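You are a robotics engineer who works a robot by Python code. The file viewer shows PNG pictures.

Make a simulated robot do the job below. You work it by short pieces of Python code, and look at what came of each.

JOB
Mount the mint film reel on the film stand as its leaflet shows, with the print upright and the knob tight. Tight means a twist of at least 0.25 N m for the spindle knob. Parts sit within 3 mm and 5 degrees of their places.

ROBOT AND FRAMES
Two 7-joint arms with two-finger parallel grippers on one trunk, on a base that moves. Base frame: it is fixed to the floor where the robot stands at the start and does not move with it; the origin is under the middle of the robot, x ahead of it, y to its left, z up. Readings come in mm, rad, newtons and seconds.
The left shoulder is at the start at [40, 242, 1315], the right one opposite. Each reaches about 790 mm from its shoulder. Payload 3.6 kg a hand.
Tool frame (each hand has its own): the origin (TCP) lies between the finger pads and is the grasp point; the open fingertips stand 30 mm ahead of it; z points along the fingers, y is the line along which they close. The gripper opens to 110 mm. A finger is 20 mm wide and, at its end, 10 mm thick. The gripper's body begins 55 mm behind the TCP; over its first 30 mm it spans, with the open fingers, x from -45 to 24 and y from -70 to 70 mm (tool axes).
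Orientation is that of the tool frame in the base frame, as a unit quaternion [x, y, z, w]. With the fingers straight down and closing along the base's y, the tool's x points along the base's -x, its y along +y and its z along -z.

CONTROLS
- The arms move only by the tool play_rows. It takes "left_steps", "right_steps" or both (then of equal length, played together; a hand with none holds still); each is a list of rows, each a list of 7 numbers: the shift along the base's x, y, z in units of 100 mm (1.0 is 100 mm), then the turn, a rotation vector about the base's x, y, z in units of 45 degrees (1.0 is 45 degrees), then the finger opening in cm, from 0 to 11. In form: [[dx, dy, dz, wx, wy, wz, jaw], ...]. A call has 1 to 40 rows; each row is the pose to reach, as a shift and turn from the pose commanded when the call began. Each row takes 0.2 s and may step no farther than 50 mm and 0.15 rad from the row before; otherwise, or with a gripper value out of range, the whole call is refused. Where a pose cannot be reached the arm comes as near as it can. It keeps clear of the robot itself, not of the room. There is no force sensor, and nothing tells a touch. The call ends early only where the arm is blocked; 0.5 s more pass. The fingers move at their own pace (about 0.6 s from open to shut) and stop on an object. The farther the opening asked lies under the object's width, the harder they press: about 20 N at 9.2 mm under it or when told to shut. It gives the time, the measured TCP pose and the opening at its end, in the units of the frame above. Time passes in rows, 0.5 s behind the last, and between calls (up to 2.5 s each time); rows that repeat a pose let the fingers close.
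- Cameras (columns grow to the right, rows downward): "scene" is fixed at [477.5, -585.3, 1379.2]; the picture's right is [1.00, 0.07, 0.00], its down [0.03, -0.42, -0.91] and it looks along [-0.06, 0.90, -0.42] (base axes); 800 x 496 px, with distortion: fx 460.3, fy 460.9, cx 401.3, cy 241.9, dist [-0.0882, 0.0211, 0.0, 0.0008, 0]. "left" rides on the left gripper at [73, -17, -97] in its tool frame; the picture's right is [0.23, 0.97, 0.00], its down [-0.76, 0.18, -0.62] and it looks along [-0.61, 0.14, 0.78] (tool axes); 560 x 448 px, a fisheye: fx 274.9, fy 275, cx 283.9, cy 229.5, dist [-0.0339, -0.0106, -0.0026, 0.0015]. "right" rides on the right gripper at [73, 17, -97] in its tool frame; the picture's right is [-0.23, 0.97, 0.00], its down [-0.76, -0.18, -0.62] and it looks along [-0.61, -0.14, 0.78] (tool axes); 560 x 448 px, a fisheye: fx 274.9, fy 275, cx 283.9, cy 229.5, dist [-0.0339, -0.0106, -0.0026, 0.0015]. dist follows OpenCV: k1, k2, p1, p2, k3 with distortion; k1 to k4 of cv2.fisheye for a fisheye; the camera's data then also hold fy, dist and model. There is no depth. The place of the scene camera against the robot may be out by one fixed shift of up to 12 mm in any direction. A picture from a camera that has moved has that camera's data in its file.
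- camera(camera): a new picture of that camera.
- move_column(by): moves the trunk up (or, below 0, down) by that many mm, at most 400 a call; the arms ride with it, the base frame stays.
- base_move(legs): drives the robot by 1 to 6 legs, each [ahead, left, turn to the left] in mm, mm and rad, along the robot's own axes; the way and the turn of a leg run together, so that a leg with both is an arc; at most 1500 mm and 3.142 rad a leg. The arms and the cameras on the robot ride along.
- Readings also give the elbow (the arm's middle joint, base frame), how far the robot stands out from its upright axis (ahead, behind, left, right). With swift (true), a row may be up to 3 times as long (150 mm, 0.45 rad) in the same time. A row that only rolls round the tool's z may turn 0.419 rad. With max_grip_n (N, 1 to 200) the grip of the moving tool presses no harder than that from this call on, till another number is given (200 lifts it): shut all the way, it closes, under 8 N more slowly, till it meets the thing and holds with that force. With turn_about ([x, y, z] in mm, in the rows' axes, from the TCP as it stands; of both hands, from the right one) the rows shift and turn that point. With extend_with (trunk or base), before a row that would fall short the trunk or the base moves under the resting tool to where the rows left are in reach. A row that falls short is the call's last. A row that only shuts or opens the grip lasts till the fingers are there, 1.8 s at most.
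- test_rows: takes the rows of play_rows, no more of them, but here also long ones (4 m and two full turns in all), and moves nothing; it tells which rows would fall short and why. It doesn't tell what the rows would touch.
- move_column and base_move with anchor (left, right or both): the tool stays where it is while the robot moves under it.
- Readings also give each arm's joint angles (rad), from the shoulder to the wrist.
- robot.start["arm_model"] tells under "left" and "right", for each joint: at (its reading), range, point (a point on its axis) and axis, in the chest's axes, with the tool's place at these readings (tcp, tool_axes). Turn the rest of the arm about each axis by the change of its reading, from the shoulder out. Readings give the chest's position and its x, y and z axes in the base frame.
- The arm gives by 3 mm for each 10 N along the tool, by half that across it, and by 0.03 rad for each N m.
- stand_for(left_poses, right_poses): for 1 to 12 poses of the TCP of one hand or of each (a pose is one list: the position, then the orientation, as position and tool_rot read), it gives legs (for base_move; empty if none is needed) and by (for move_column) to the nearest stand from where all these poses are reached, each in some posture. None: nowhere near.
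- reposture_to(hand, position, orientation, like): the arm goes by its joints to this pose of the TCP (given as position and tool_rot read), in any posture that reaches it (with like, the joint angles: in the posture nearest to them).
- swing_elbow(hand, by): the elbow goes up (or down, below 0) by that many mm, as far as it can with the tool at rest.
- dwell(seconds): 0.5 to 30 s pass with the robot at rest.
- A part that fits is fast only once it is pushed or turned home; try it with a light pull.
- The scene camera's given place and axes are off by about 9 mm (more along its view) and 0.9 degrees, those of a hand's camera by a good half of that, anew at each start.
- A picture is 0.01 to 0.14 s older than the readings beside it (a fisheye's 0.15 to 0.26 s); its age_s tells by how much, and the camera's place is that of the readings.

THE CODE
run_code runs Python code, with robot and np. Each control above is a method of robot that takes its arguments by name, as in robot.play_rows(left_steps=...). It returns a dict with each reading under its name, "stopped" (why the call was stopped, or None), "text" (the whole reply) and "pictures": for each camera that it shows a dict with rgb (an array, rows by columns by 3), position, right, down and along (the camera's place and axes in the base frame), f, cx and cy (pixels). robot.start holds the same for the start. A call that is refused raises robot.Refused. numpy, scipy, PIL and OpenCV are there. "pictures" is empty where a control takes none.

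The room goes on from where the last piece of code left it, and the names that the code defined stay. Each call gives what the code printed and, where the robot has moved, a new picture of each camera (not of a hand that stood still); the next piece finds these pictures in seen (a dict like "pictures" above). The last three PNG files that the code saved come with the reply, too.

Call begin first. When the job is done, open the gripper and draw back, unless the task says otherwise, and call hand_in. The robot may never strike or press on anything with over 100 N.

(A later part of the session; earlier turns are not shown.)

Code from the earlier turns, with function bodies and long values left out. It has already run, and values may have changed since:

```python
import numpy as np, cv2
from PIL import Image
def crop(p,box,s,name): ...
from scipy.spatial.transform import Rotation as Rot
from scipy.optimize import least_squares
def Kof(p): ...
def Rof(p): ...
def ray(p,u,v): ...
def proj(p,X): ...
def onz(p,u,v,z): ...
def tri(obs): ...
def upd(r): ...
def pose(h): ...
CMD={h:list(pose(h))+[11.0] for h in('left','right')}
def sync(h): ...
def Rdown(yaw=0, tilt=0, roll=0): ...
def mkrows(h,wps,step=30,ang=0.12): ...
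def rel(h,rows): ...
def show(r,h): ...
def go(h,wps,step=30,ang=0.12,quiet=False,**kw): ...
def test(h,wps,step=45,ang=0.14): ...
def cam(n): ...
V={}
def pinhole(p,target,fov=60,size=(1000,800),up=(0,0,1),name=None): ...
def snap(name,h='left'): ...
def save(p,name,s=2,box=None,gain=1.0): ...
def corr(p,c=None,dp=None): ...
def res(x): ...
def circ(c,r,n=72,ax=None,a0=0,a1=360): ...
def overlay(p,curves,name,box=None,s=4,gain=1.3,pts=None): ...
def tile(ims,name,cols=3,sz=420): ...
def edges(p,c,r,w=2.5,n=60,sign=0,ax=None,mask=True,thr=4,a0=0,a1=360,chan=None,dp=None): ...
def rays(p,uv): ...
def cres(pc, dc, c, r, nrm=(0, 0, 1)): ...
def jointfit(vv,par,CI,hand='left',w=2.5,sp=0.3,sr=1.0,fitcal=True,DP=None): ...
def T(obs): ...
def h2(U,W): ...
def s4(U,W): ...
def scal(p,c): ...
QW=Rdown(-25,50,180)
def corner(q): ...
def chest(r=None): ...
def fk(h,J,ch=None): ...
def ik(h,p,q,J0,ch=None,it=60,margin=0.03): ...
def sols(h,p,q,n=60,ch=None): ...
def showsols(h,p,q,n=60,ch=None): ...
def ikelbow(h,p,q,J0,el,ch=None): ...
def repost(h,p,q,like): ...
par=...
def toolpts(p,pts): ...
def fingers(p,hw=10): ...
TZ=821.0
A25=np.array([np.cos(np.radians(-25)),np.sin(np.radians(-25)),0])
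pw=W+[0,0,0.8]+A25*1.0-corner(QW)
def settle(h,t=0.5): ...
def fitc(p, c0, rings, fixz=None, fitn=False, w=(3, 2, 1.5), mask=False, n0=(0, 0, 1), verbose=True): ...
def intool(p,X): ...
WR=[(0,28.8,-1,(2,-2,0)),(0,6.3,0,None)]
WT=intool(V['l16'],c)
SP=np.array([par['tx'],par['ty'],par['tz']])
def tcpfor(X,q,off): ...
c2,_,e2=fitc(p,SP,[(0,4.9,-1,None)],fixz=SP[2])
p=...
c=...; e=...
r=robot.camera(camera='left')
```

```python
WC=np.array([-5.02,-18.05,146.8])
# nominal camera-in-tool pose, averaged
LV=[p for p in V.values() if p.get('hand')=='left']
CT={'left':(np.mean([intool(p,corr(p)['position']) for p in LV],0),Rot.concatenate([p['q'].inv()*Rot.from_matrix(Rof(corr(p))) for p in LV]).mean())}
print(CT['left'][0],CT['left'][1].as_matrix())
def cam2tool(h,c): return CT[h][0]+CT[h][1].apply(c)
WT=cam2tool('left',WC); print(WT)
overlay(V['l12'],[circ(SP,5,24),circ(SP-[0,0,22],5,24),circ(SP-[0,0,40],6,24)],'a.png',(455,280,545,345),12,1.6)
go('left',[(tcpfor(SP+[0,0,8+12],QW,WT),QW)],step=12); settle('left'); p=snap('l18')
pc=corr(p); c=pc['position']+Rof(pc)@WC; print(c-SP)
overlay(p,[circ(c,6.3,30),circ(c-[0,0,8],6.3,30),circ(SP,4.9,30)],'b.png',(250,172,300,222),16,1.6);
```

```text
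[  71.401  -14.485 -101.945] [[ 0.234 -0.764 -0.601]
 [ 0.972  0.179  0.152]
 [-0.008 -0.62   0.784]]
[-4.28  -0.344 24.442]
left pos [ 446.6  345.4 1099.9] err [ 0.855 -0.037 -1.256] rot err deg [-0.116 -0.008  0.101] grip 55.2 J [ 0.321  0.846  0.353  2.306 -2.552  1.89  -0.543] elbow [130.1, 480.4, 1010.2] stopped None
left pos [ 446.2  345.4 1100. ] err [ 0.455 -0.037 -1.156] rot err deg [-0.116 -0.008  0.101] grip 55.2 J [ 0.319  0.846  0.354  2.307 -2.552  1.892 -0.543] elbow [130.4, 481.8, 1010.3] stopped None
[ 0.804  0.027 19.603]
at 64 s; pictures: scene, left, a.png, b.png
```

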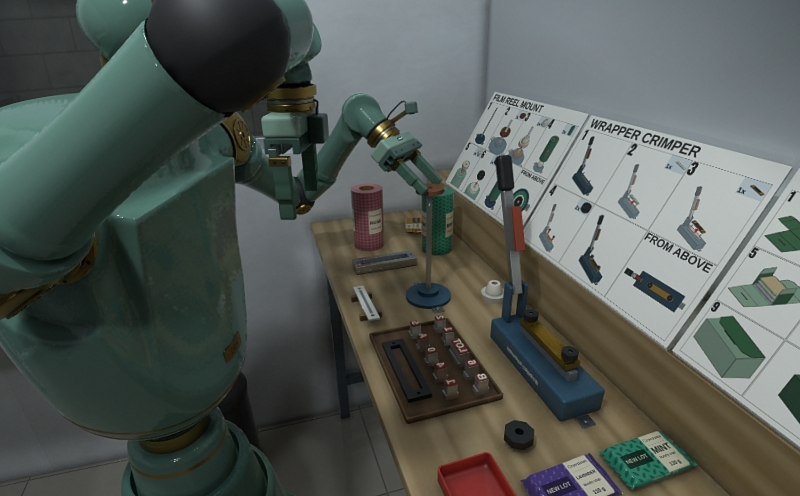

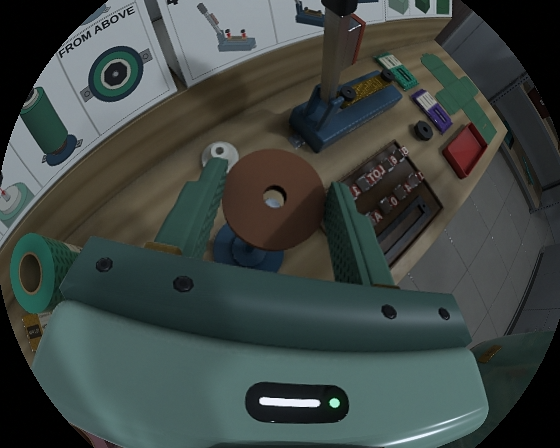

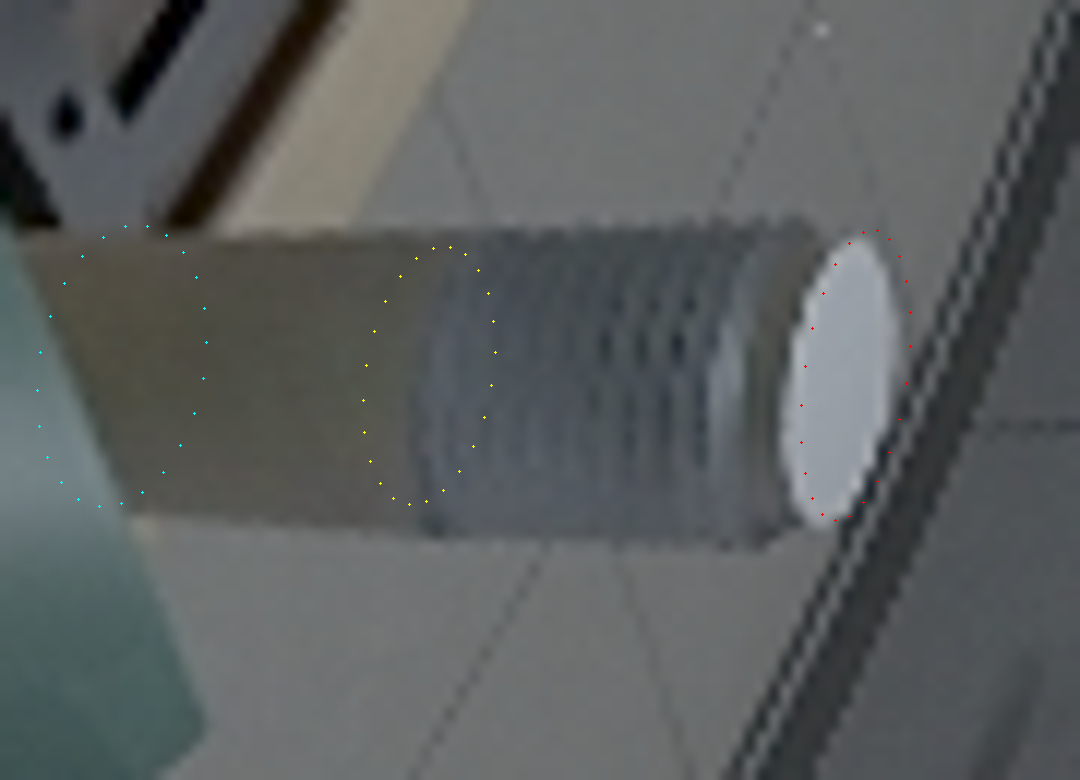

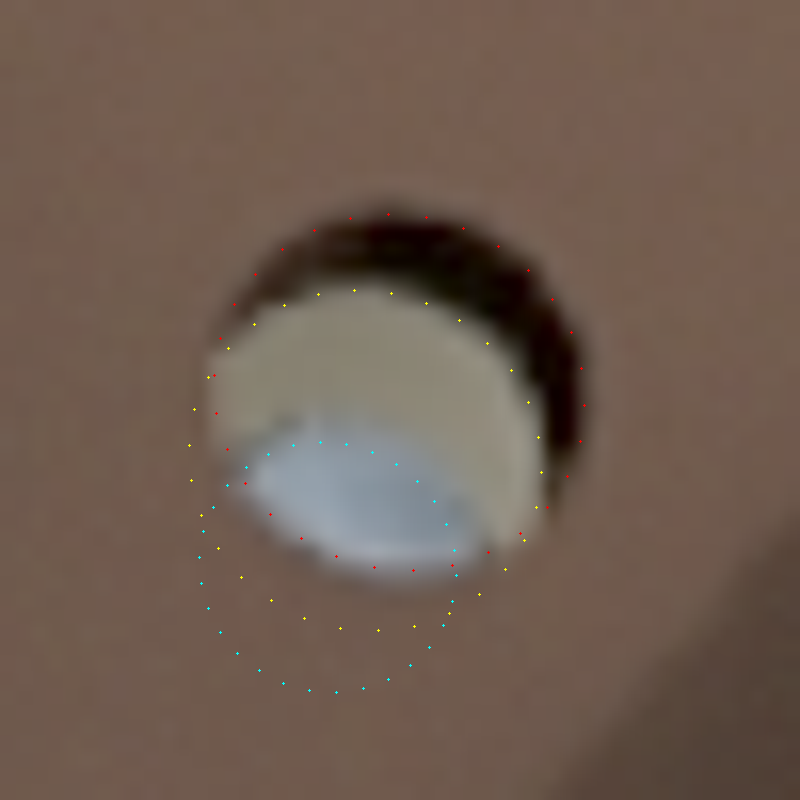

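```python
go('left',[(tcpfor(SP+[0,0,8+3],QW,WT),QW)],step=4); settle('left'); p=snap('l19')
def wview(p,name='b.png'):
    pc=corr(p); c=pc['position']+Rof(pc)@WC; print('washer top - tip (by cam pose)',c-SP)
    d=c[2]-SP[2]
    return overlay(p,[circ(c,6.3,30),circ(c-[0,0,8],6.3,30),circ(c-[0,0,d],4.9,30)],name,(250,172,300,222),16,1.6)
wview(p);
```

```text
left pos [ 446.7  345.2 1092.1] err [ 0.955 -0.237 -0.056] rot err deg [-0.116 -0.008  0.101] grip 55.2 J [ 0.295  0.831  0.354  2.307 -2.56   1.871 -0.548] elbow [125.6, 477.7, 1008.2] stopped None
left pos [ 446.2  345.2 1092.4] err [ 0.455 -0.237  0.244] rot err deg [-0.116 -0.008  0.101] grip 55.2 J [ 0.295  0.831  0.356  2.309 -2.559  1.873 -0.548] elbow [125.6, 477.7, 1008.2] stopped None
washer top - tip (by cam pose) [ 1.767  0.225 11.013]
at 65 s; pictures: scene, left, b.png
```

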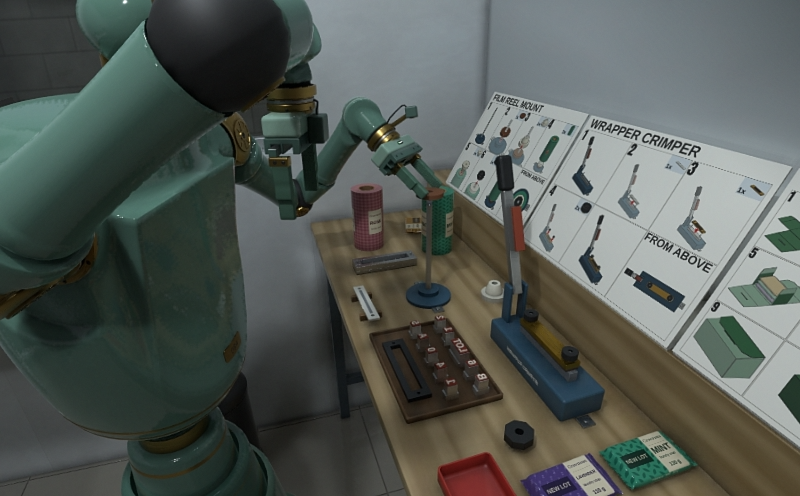

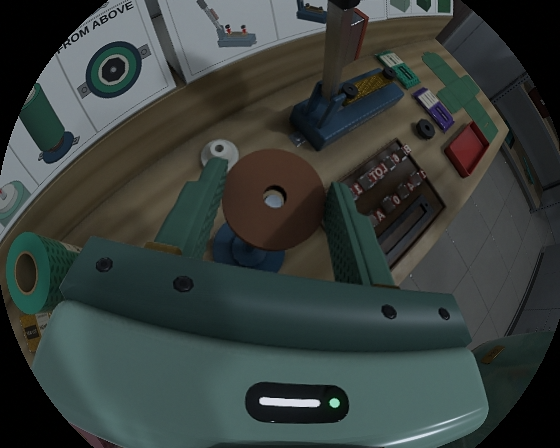

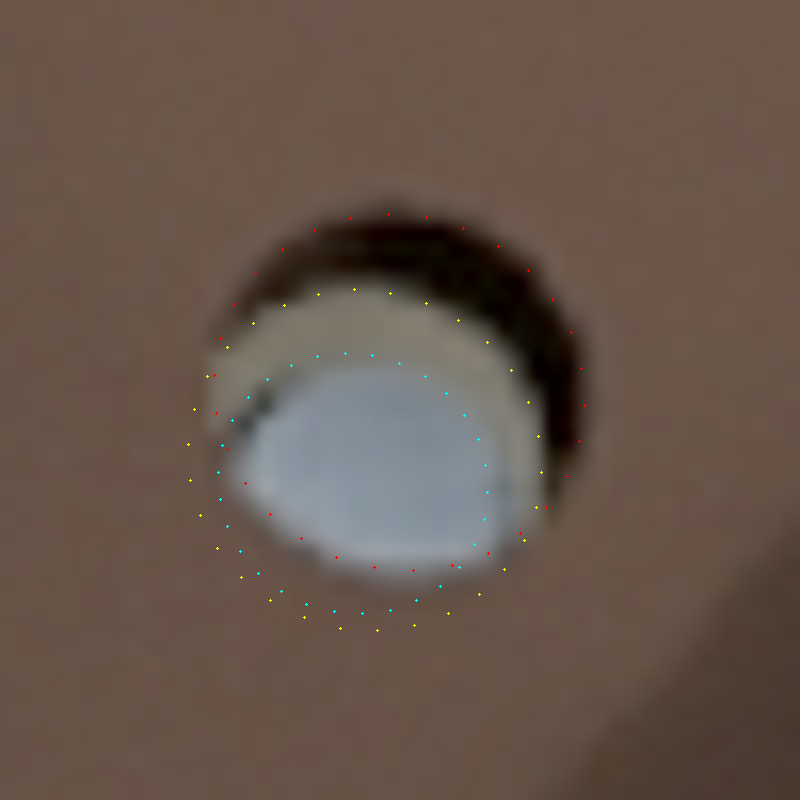

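```python
pc=corr(V['l19']); d=0.6*pc['right']+0.3*pc['down']; d[2]=0; print(d)
OFF=d.copy()
go('left',[(tcpfor(SP+OFF+[0,0,8+2],QW,WT),QW),(None,),(tcpfor(SP+OFF+[0,0,3],QW,WT),QW)],step=1.5); settle('left'); p=snap('l20')
wview(p);
```

```text
[-0.452 -0.492  0.   ]
left pos [ 444.5  344.5 1085. ] err [-0.793 -0.445  0.844] rot err deg [-0.116 -0.008  0.101] grip 55.2 J [ 0.265  0.815  0.365  2.313 -2.564  1.855 -0.557] elbow [119.1, 476.1, 1001.5] stopped None
left pos [ 444.5  344.4 1084.9] err [-0.793 -0.545  0.744] rot err deg [-0.116 -0.008  0.101] grip 55.2 J [ 0.265  0.817  0.365  2.313 -2.564  1.855 -0.557] elbow [119.1, 476.1, 1001.5] stopped None
washer top - tip (by cam pose) [-0.439  0.839  4.112]
at 68 s; pictures: scene, left, b.png
```

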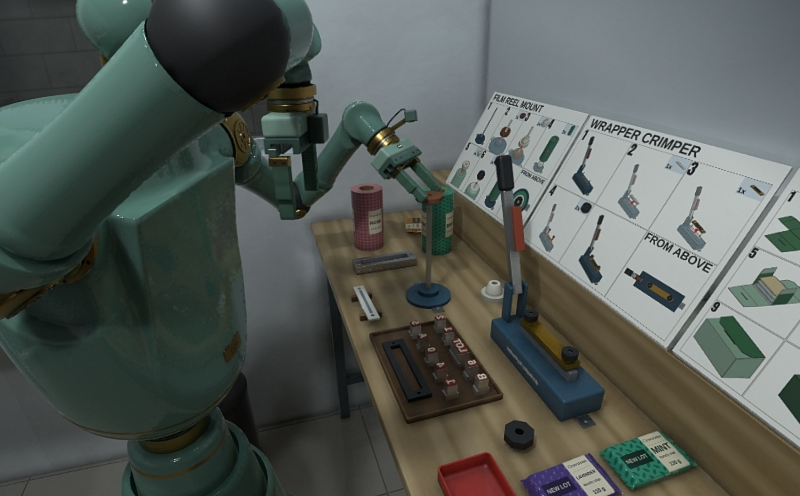

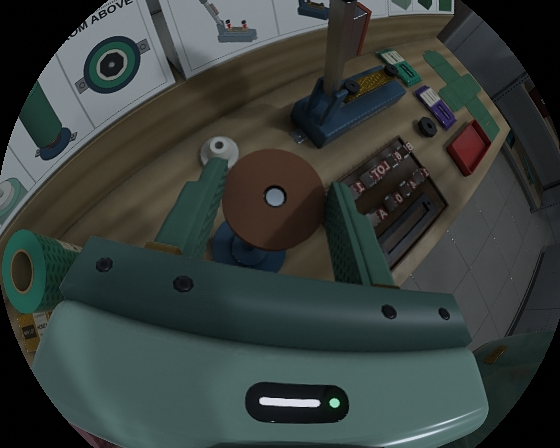

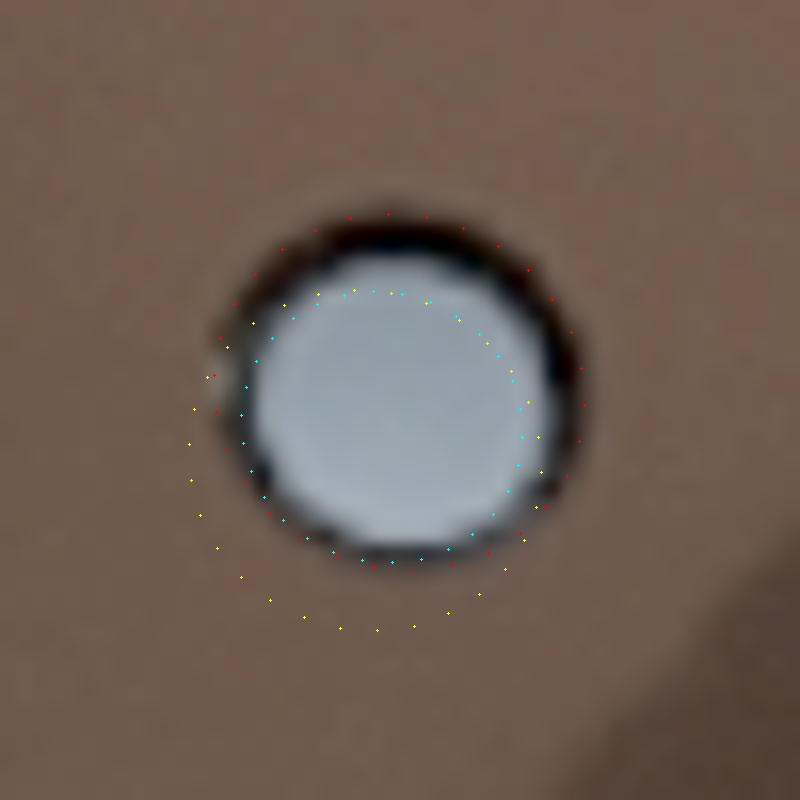

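```python
go('left',[(tcpfor(SP+OFF+[0,0,-20],QW,WT),QW)],step=3,quiet=True); go('left',[(tcpfor(SP+OFF+[0,0,-70],QW,WT),QW)],step=6); settle('left'); p=snap('l21')
def wchk(p):
    pc=corr(p); c=pc['position']+Rof(pc)@WC
    c2,n_,e=fitc(p,c,WR[:1],fitn=False); print('washer in cam',(c2-pc['position'])@Rof(pc)-WC); return c2
wchk(p)
B=np.array([par['sx'],par['sy'],0])
tile([overlay(V[v],[circ(B+[0,0,839],24),circ(B+[0,0,828],24),circ(B+[0,0,828],51.6)],None,s=8,gain=1.8) for v in('l8','l6','l7','l11')],'a.png',2,650)
```

```text
left pos [ 445.6  345.4 1011.7] err [0.307 0.455 0.544] rot err deg [-0.116 -0.008  0.101] grip 55.2 J [ 0.082  0.667  0.363  2.281 -2.621  1.686 -0.651] elbow [80.3, 442.8, 962.0] stopped None
left pos [ 445.4  345.4 1011.9] err [0.107 0.455 0.744] rot err deg [-0.116 -0.008  0.101] grip 55.2 J [ 0.08   0.667  0.365  2.283 -2.621  1.684 -0.651] elbow [80.3, 442.8, 962.0] stopped None
fit [459.109 338.431 992.303] n [0. 0. 1.] pts [48] med 0.27
washer in cam [-0.052  0.605 -1.407]
at 72 s; pictures: scene, left, a.png
```

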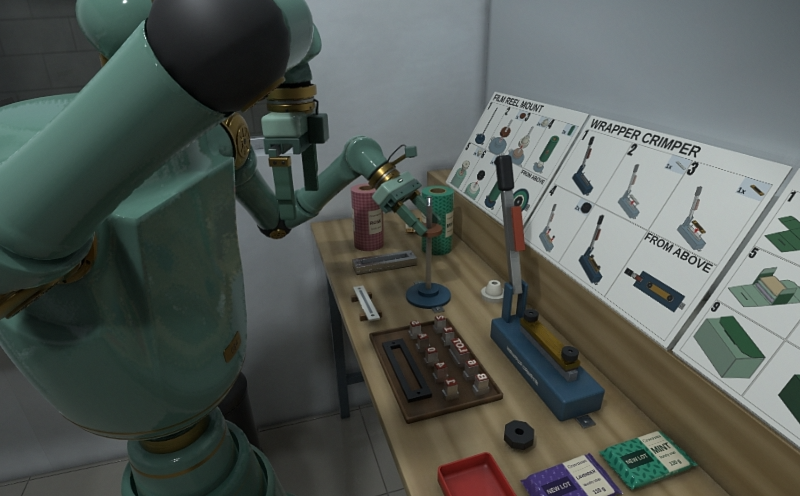

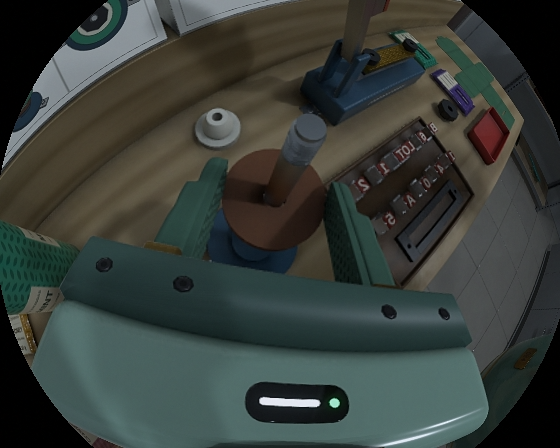

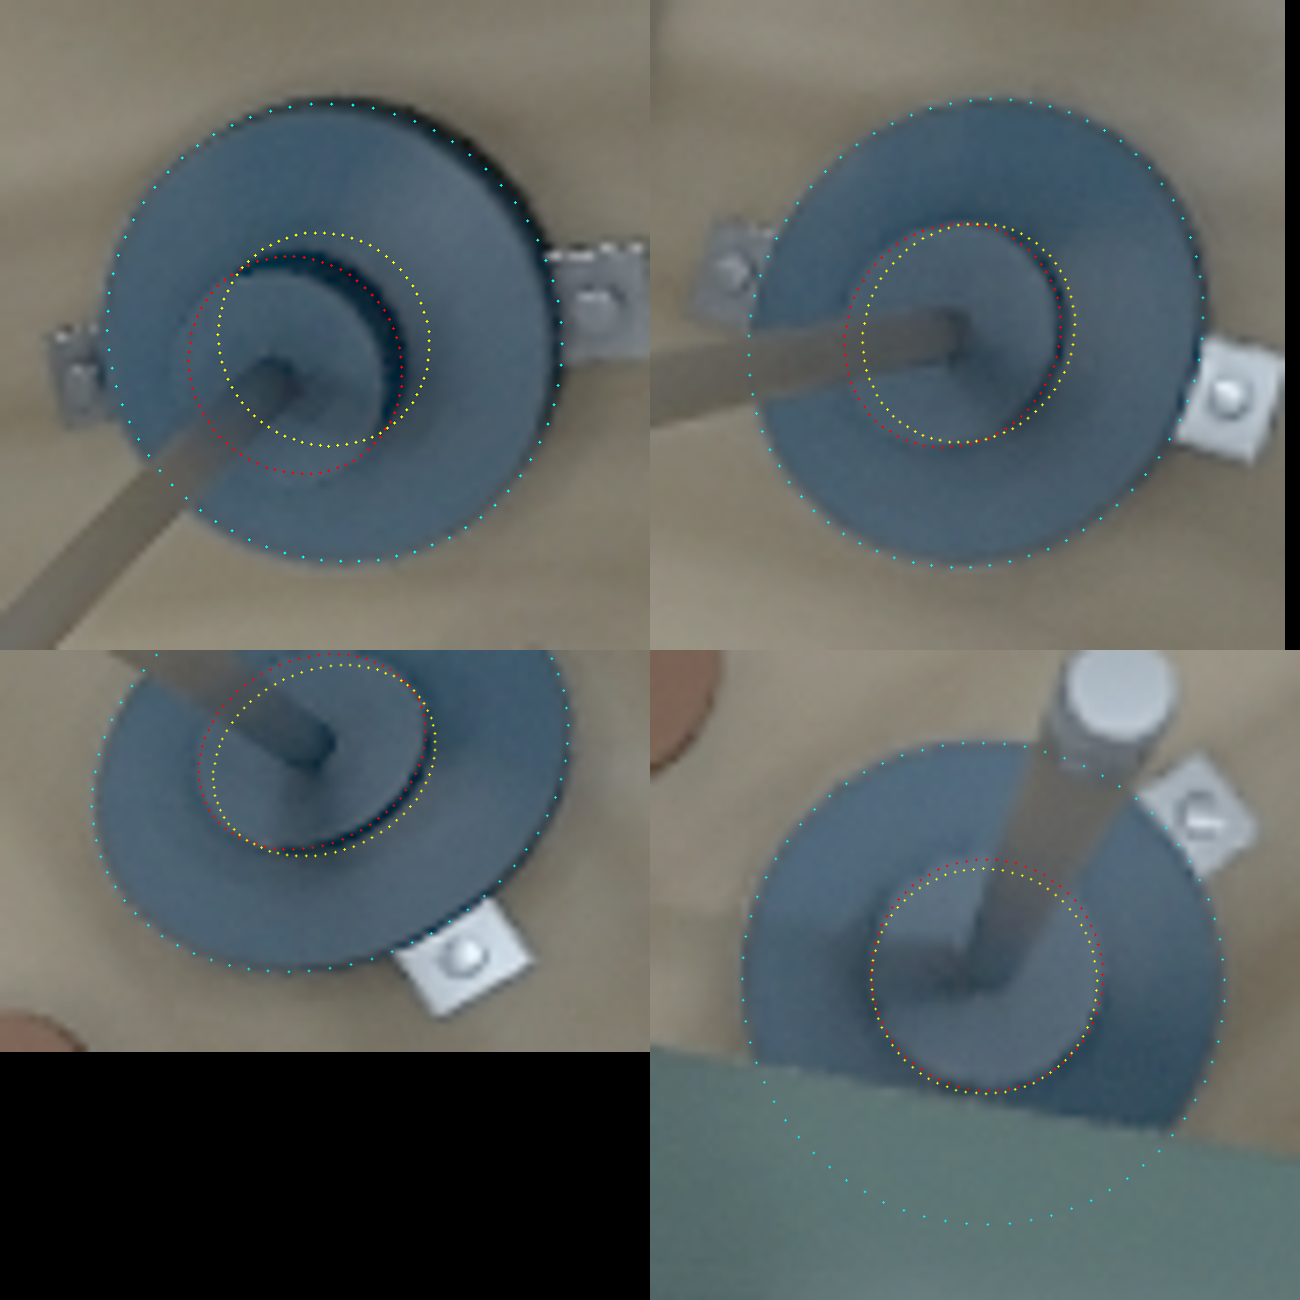

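```python
go('left',[(tcpfor(SP+OFF+[0,0,-130],QW,WT),QW)],step=6); p=snap('l22'); wchk(p)
go('left',[(tcpfor([SP[0]+OFF[0],SP[1]+OFF[1],862],QW,WT),QW)],step=6); settle('left'); p=snap('l23'); wchk(p)
tile([V[v]['rgb'][120:280,190:360] for v in('l20','l22','l23')],'a.png',3,510)
```

```text
left pos [444.7 344.  951.6] err [-0.593 -0.945  0.444] rot err deg [ 0.033 -0.041  0.047] grip 55.2 J [-0.017  0.55   0.34   2.211 -2.639  1.536 -0.745] elbow [55.6, 412.2, 939.8] stopped None
fit [458.744 338.982 932.488] n [0. 0. 1.] pts [49] med 0.3
washer in cam [-0.004  0.659 -1.73 ]
left pos [445.2 344.8 881.2] err [-0.093 -0.145  0.21 ] rot err deg [-0.046  0.083 -0.011] grip 55.2 J [-0.08   0.438  0.304  2.073 -2.621  1.36  -0.866] elbow [37.1, 380.7, 925.1] stopped None
left pos [445.2 344.8 881.3] err [-0.093 -0.145  0.31 ] rot err deg [-0.046  0.083 -0.011] grip 55.2 J [-0.082  0.438  0.304  2.075 -2.621  1.36  -0.864] elbow [37.1, 380.7, 925.1] stopped None
fit [460.857 338.228 862.947] n [0. 0. 1.] pts [52] med 0.26
washer in cam [-0.053  0.057 -0.203]
at 78 s; pictures: scene, left, a.png
```

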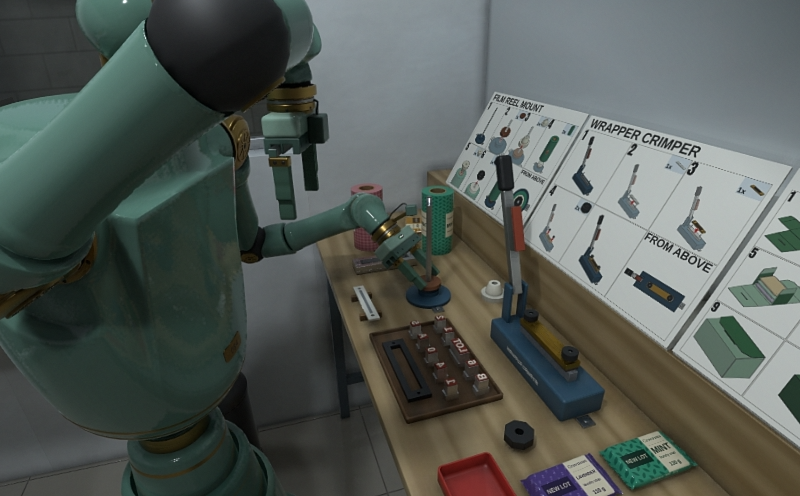

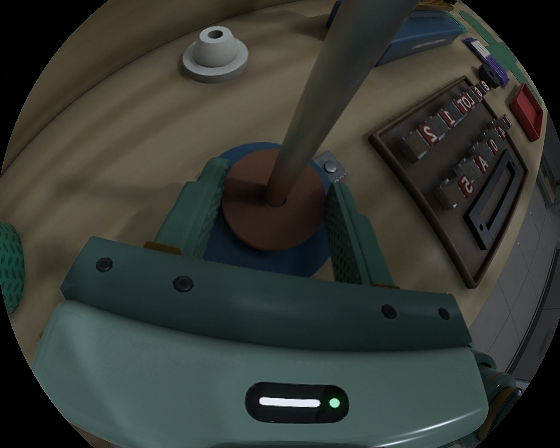

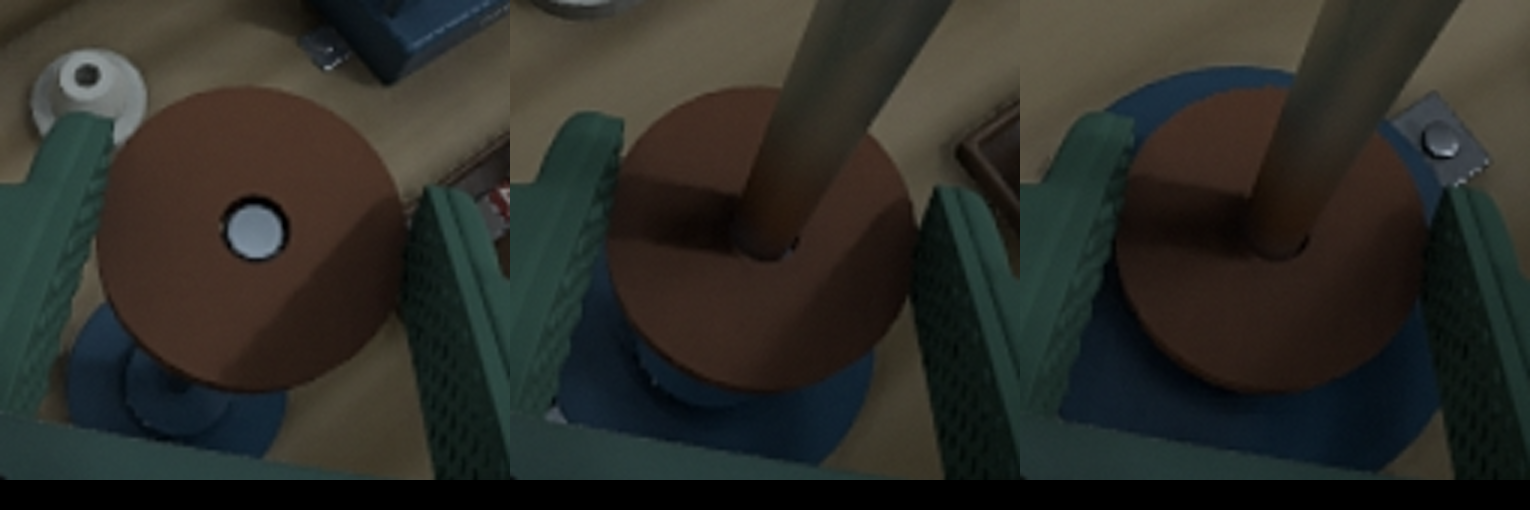

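```python
go('left',[(tcpfor([SP[0]+OFF[0],SP[1]+OFF[1],852],QW,WT),QW)],step=2); settle('left'); p=snap('l24'); wchk(p)
go('left',[(None,None,6.8),(None,None,7.6),(None,None,7.6)]); settle('left'); p=snap('l25'); wchk(p)
tile([V[v]['rgb'][120:280,190:360] for v in('l23','l24','l25')],'a.png',3,510)
```

```text
left pos [445.4 344.  870.7] err [ 0.107 -0.945 -0.29 ] rot err deg [0.008 0.071 0.138] grip 55.2 J [-0.079  0.415  0.304  2.049 -2.623  1.349 -0.894] elbow [37.8, 375.4, 918.2] stopped None
left pos [445.3 344.2 870.8] err [ 0.007 -0.745 -0.19 ] rot err deg [-0.046  0.083 -0.011] grip 55.2 J [-0.079  0.415  0.304  2.049 -2.623  1.349 -0.894] elbow [37.8, 375.4, 918.2] stopped None
fit [460.325 338.766 853.337] n [0. 0. 1.] pts [58] med 0.3
washer in cam [-0.057  0.189 -0.584]
left pos [445.4 345.7 871.7] err [0.107 0.755 0.71 ] rot err deg [-0.093  0.093  0.09 ] grip 76.3 J [-0.079  0.417  0.304  2.049 -2.621  1.349 -0.894] elbow [37.8, 375.4, 918.2] stopped None
left pos [445.4 345.7 871.7] err [0.107 0.755 0.71 ] rot err deg [-0.093  0.093  0.09 ] grip 76.3 J [-0.079  0.417  0.304  2.049 -2.621  1.349 -0.894] elbow [37.8, 375.4, 918.2] stopped None
fit [460.242 338.65  853.21 ] n [0. 0. 1.] pts [61] med 0.2
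washer in cam [ 0.48   0.209 -0.588]
at 82 s; pictures: scene, left, a.png
```

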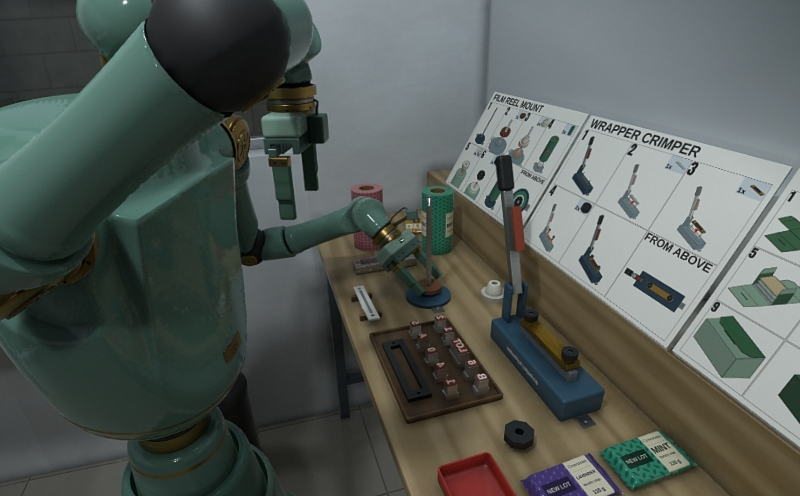

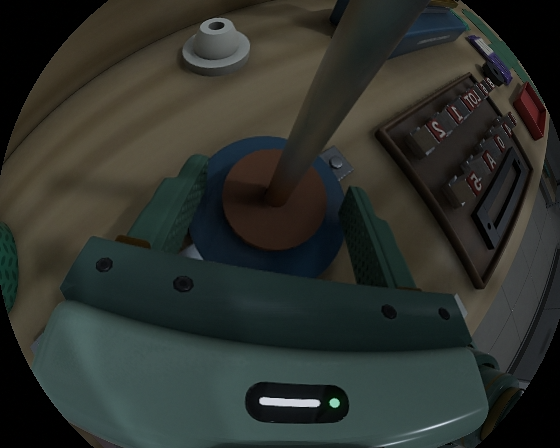

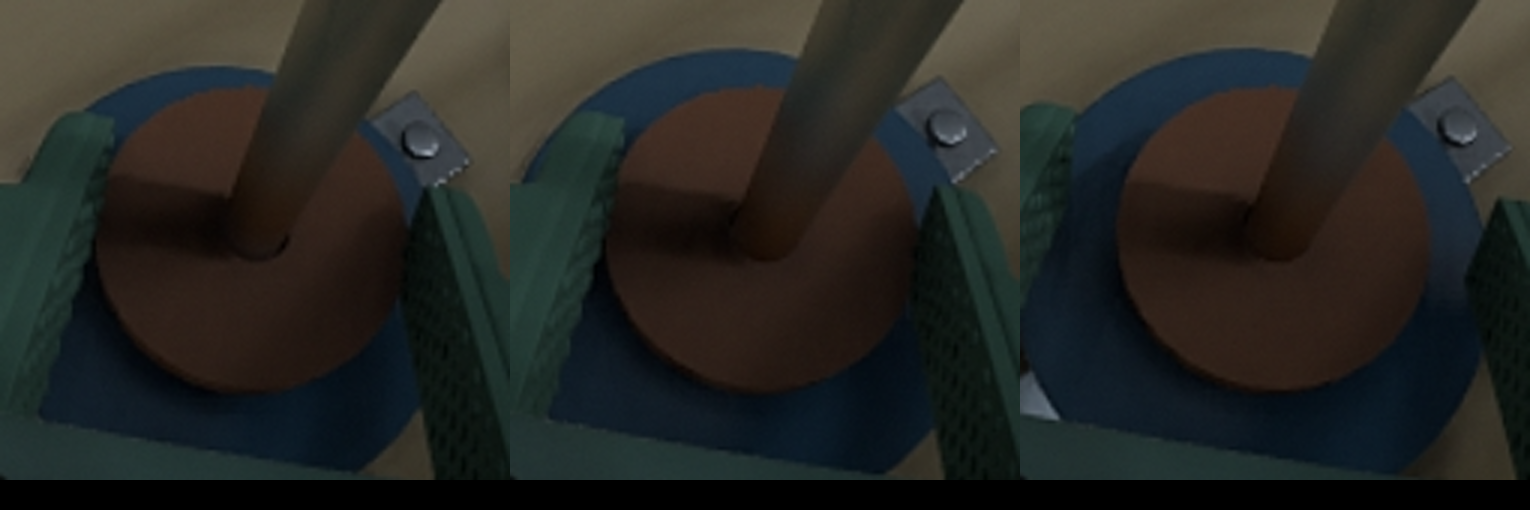

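```python
go('left',[(CMD['left'][0]+[0,0,40],QW),(CMD['left'][0]+[0,0,120]-A25*20,QW),(CMD['left'][0]+[0,0,250]-A25*20,QW)],step=25); snap('l26')
pc=corr(V['l14'])
def topview(p,z,x0,x1,y0,y1,s=3,name=None,gain=1.6,grid=50):
    pc=corr(p); W_=int((y1-y0)*s); H_=int((x1-x0)*s)
    uu,vv_=np.meshgrid(np.arange(W_),np.arange(H_)); Xw=np.stack([x1-vv_/s,y1-uu/s,np.full(uu.shape,float(z))],-1)
    m=proj(pc,Xw).astype(np.float32); im=cv2.remap((255*(p['rgb']/255.)**(1/gain)).astype(np.uint8),m[...,0],m[...,1],cv2.INTER_CUBIC)
    if grid:
        for x in range(int(np.ceil(x0/grid))*grid,int(x1),grid):
            for y in range(int(np.ceil(y0/grid))*grid,int(y1),grid):
                c=(int((y1-y)*s),int((x1-x)*s)); cv2.drawMarker(im,c,(255,255,0),cv2.MARKER_CROSS,7); cv2.putText(im,f'{x},{y}',(c[0]+3,c[1]-3),0,0.35,(255,255,0),1)
    if name: Image.fromarray(im).save(name)
    return im
topview(V['l13'],821,500,740,180,500,3.5,'a.png');
```

```text
left pos [ 425.4  353.8 1122. ] err [-1.767  0.402  1.01 ] rot err deg [0.041 0.219 0.15 ] grip 76.3 J [ 0.283  0.908  0.454  2.346 -2.47   1.923 -0.52 ] elbow [121.4, 493.3, 1028.0] stopped None
at 84 s; pictures: scene, left, a.png
```

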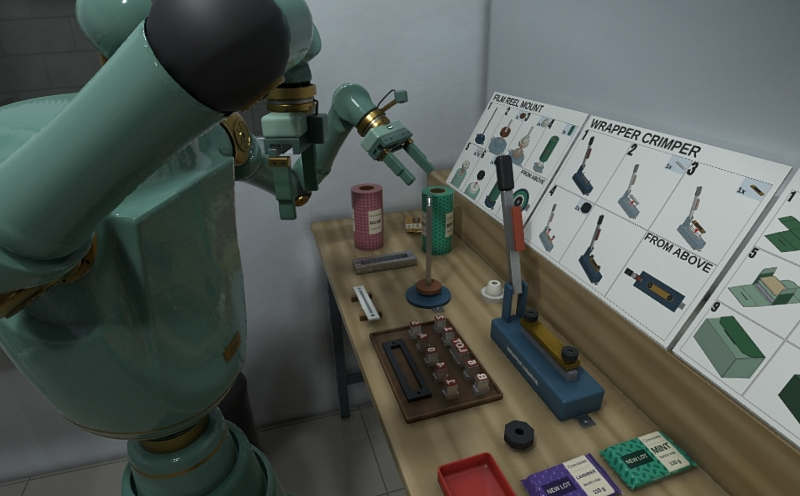

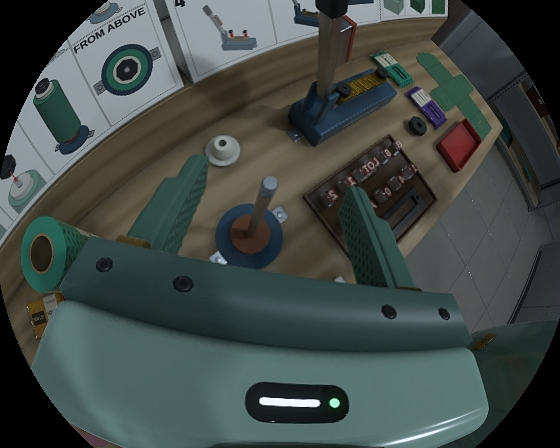

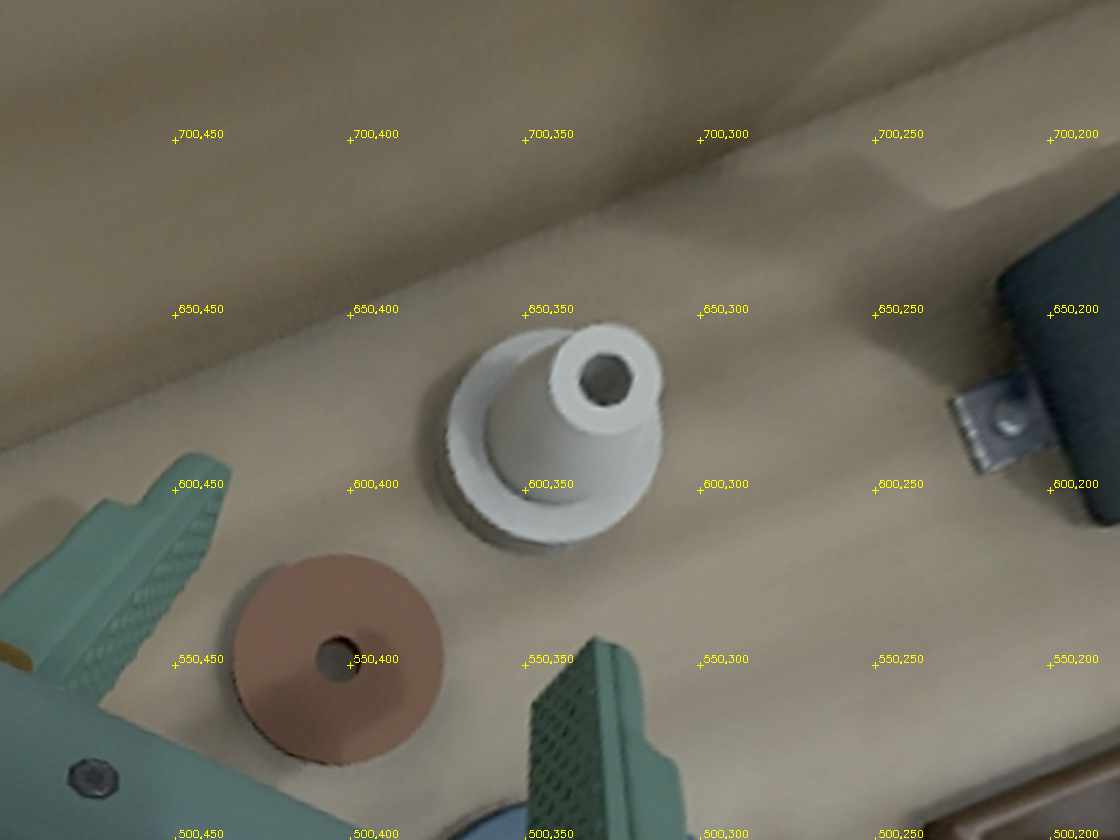

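```python
QC=Rdown(-32,50,180); A32=np.array([np.cos(np.radians(-32)),np.sin(np.radians(-32)),0])
C1=np.array([par['cx'],par['cy'],TZ]); pc1=C1+[0,0,0.8]+A32*0.5-corner(QC)
wp=[((520,404,1125),QC,6.9),(pc1-A32*60+[0,0,200],QC),(pc1-A32*10+[0,0,90],QC),(pc1+[0,0,45],QC)]
test('left',wp+[(pc1,QC)])
go('left',wp[:2],step=25); snap('l27')
```

```text
every row is in reach
left pos [ 546.4  386.6 1047.5] err [ 1.122 -0.512 -1.244] rot err deg [-0.213  0.344 -0.043] grip 68.9 J [ 0.532  0.817  0.096  1.794 -2.412  1.651 -0.853] elbow [177.4, 469.7, 1017.7] stopped None
at 87 s; pictures: scene, left
```

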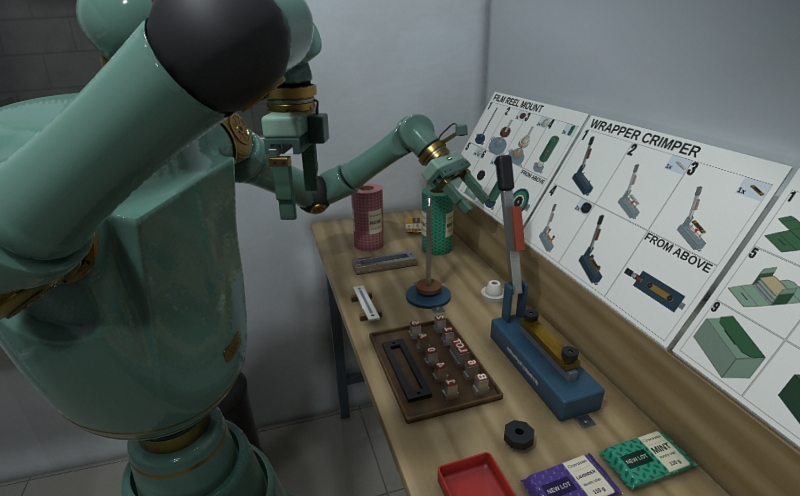

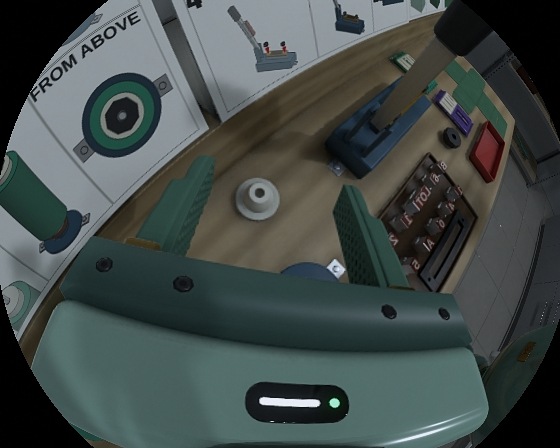

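```python
go('left',wp[2:],step=18); settle('left'); p=snap('l28')
CR=[(0,28.9,-1,None),(24.2,13,-1,None),(24.2,6.1,1,None)]
c,n_,e=fitc(p,[par['cx'],par['cy'],831.3],CR)
overlay(p,[circ(c,28.9),circ(c+[0,0,24.2],13),circ(c+[0,0,24.2],6.1,24)],'a.png',s=8,gain=1.6,pts=e);
```

```text
left pos [595.4 352.8 893. ] err [-0.761 -2.516 -0.744] rot err deg [-0.242  0.244 -0.029] grip 68.9 J [ 0.496  0.552 -0.016  1.47  -2.466  1.318 -1.018] elbow [188.9, 405.4, 964.2] stopped None
left pos [595.8 355.3 892.2] err [-0.361 -0.016 -1.544] rot err deg [-0.284  0.098 -0.045] grip 68.9 J [ 0.496  0.552 -0.016  1.466 -2.466  1.318 -1.019] elbow [188.9, 405.4, 964.2] stopped None
fit [611.282 347.108 830.369] n [0. 0. 1.] pts [72, 72, 32] med 0.19
at 89 s; pictures: scene, left, a.png
```

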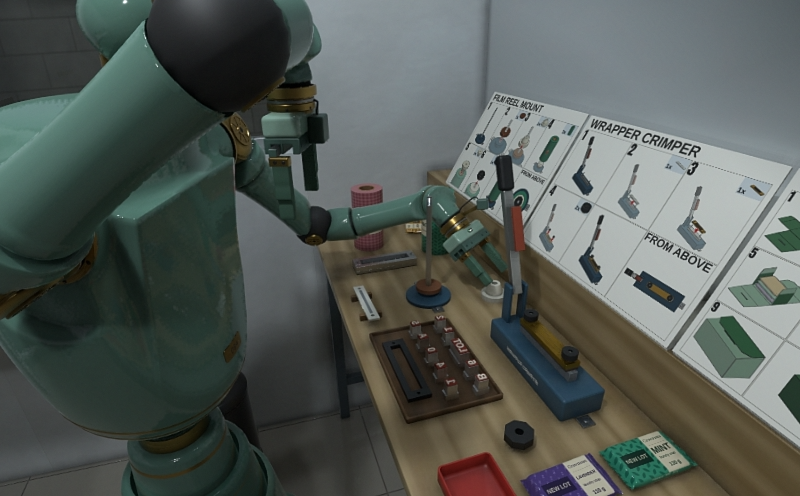

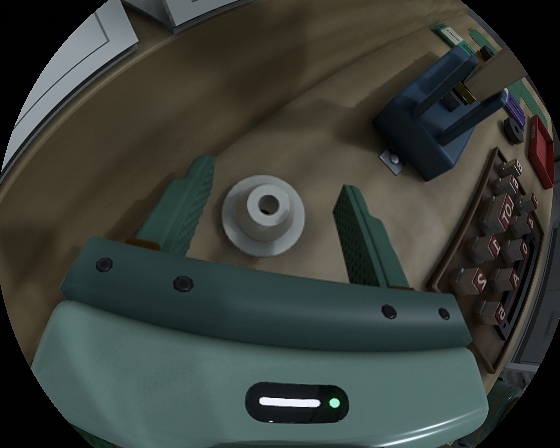

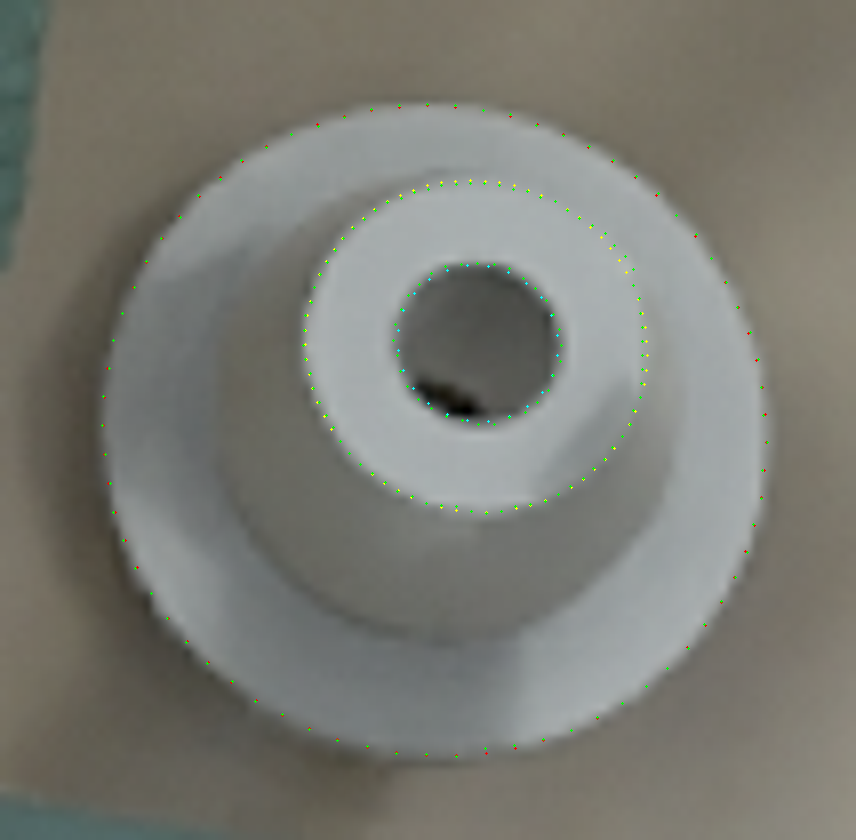

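```python
pc1=np.array([610.2,346.9,TZ])+[0,0,1.2]+A32*0.5-corner(QC)
go('left',[(pc1+[0,0,8],QC)],step=10,quiet=True); go('left',[(pc1,QC)],step=3); settle('left'); p=snap('l29')
def incam(p,c): pc=corr(p); return (c-pc['position'])@Rof(pc)
c,n_,e=fitc(p,[610.2,346.9,831],CR); print(incam(p,c),cam2tool('left',incam(p,c)))
go('left',[(None,None,6.2),(None,None,0),(None,None,0),(None,None,0)],max_grip_n=20); settle('left'); p=snap('l30')
c,n_,e=fitc(p,c,CR); print(incam(p,c),cam2tool('left',incam(p,c)))
go('left',[(pc1+[0,0,30]-A32*3,QC)],step=6); settle('left'); p=snap('l31')
c,n_,e=fitc(p,c+[0,0,30]-A32*3,CR); print(incam(p,c),cam2tool('left',incam(p,c)))
tile([V[v]['rgb'][120:280,190:360] for v in('l29','l30','l31')],'a.png',3,510)
```

```text
left pos [597.  354.  849.7] err [ 0.414 -1.407  0.556] rot err deg [-0.16   0.329  0.104] grip 68.9 J [ 0.475  0.496  0.     1.36  -2.44   1.237 -1.112] elbow [187.6, 390.9, 953.3] stopped None
left pos [597.1 353.9 849.8] err [ 0.514 -1.507  0.656] rot err deg [-0.16   0.329  0.104] grip 68.9 J [ 0.475  0.496  0.     1.36  -2.44   1.237 -1.112] elbow [187.6, 390.9, 953.3] stopped None
fit [609.725 346.506 831.364] n [0. 0. 1.] pts [72, 72, 32] med 0.19
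[ -4.423 -18.444 145.777] [-3.224  0.01  23.879]
left pos [597.  354.4 849.7] err [ 0.414 -1.007  0.556] rot err deg [-0.313 -0.002 -0.031] grip 55.3 J [ 0.473  0.496  0.002  1.358 -2.433  1.232 -1.115] elbow [187.6, 390.9, 953.3] stopped None
left pos [597.1 354.4 849.7] err [ 0.514 -1.007  0.556] rot err deg [-0.259 -0.017  0.115] grip 55.3 J [ 0.473  0.496  0.002  1.358 -2.433  1.232 -1.115] elbow [187.6, 390.9, 953.3] stopped None
fit [611.516 346.301 831.355] n [0. 0. 1.] pts [66, 72, 32] med 0.27
[ -4.631 -18.959 145.888] [-2.946 -0.267 24.288]
left pos [594.8 356.4 878.6] err [ 0.758 -0.597 -0.544] rot err deg [-0.188 -0.145  0.175] grip 55.3 J [ 0.478  0.541 -0.005  1.442 -2.449  1.286 -1.049] elbow [187.9, 404.2, 962.2] stopped None
left pos [594.7 356.5 878.5] err [ 0.658 -0.497 -0.644] rot err deg [-0.188 -0.145  0.175] grip 55.3 J [ 0.478  0.541 -0.005  1.442 -2.449  1.286 -1.049] elbow [187.9, 404.2, 962.2] stopped None
fit [607.585 348.525 861.125] n [0. 0. 1.] pts [52, 72, 32] med 0.29
[ -4.615 -18.9   145.635] [-2.836 -0.278 24.052]
at 96 s; pictures: scene, left, a.png
```

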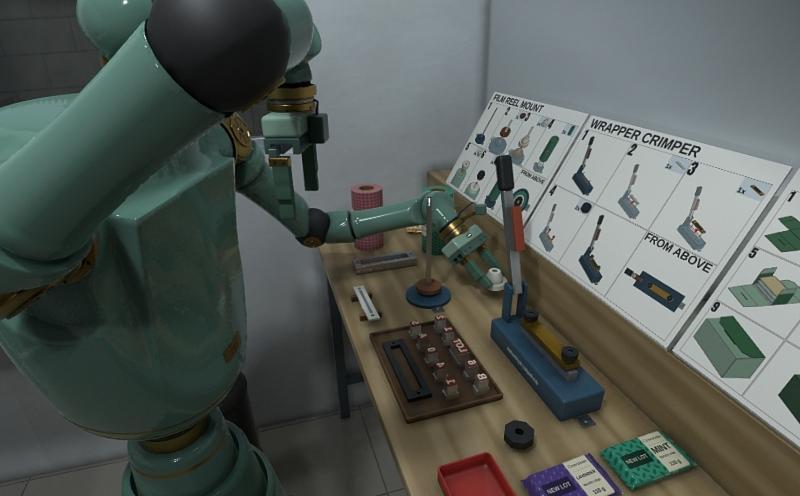

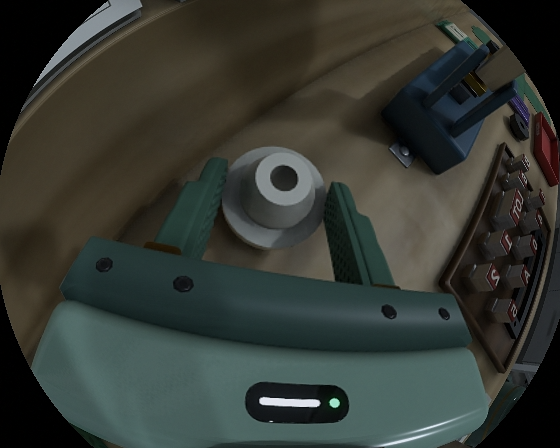

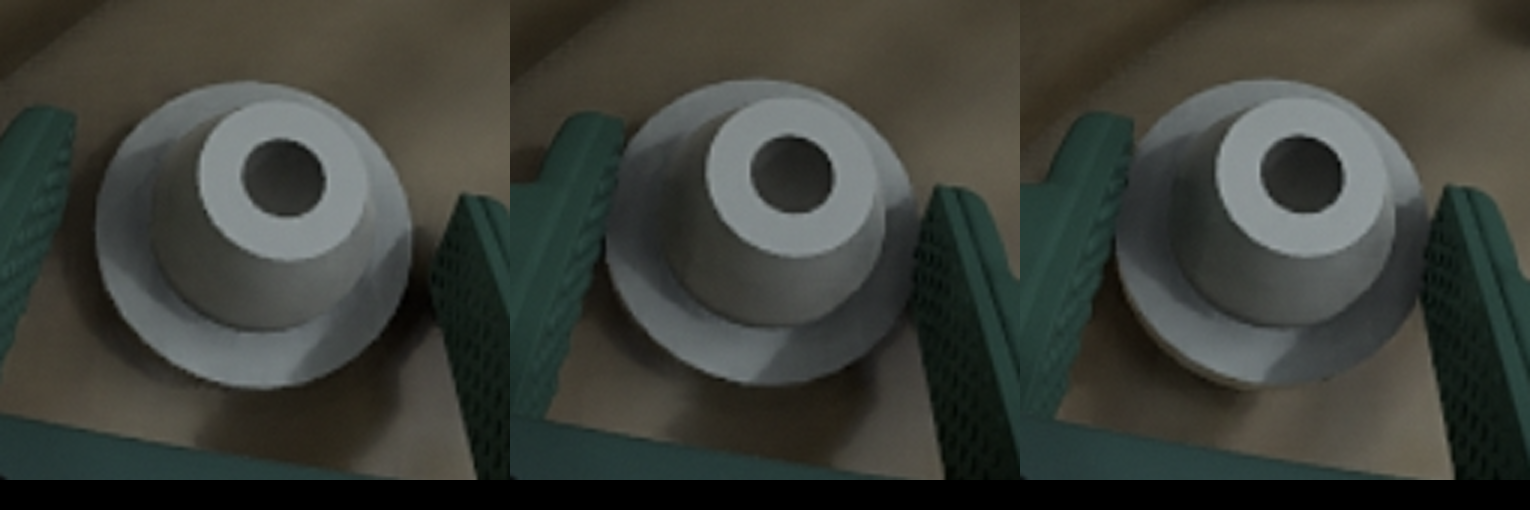

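```python
CC=np.array([-4.62,-18.93,145.8]); CTl=cam2tool('left',CC)
go('left',[(pc1-A32*12+[0,0,90],QC),(pc1-A32*60+[0,0,200],QC),((515,404,1135),QC),(tcpfor(SP+OFF+[0,0,10+28],QW,CTl),QW)],step=25)
go('left',[(tcpfor(SP+OFF+[0,0,10+4],QW,CTl),QW)],step=5); settle('left'); p=snap('l32')
def cchk(p,fitn=True):
    pc=corr(p); c=pc['position']+Rof(pc)@CC
    c2,n_,e=fitc(p,c,CR,fitn=fitn); print('cone in cam shift',incam(p,c2)-CC,'flange top - tip',c2-SP); return c2
cchk(p); save(p,'a.png',8,(235,140,325,230),1.8)
S2=cam('scene'); save(S2,'b.png',12,(400,160,460,230),1.5)
```

```text
left pos [ 444.2  345.3 1119.1] err [-0.498 -0.011  1.147] rot err deg [-0.1    0.095 -0.16 ] grip 55.3 J [ 0.356  0.918  0.344  2.304 -2.485  1.876 -0.487] elbow [133.1, 493.4, 1030.1] stopped None
left pos [ 445.8  345.  1094.5] err [ 1.102 -0.311  0.547] rot err deg [-0.201  0.117 -0.207] grip 55.3 J [ 0.279  0.86   0.361  2.313 -2.522  1.841 -0.522] elbow [126.3, 488.7, 1011.9] stopped None
left pos [ 446.2  344.5 1094.6] err [ 1.502 -0.811  0.647] rot err deg [-0.201  0.117 -0.207] grip 55.3 J [ 0.281  0.86   0.358  2.313 -2.522  1.84  -0.52 ] elbow [126.3, 488.7, 1011.9] stopped None
fit [ 460.618  337.642 1075.884] n [-0.003  0.001  1.   ] pts [60, 72, 32] med 0.21
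cone in cam shift [ 0.024 -0.208  0.387] flange top - tip [ 0.251 -1.357 13.718]
at 102 s; pictures: scene, left, a.png, b.png
```

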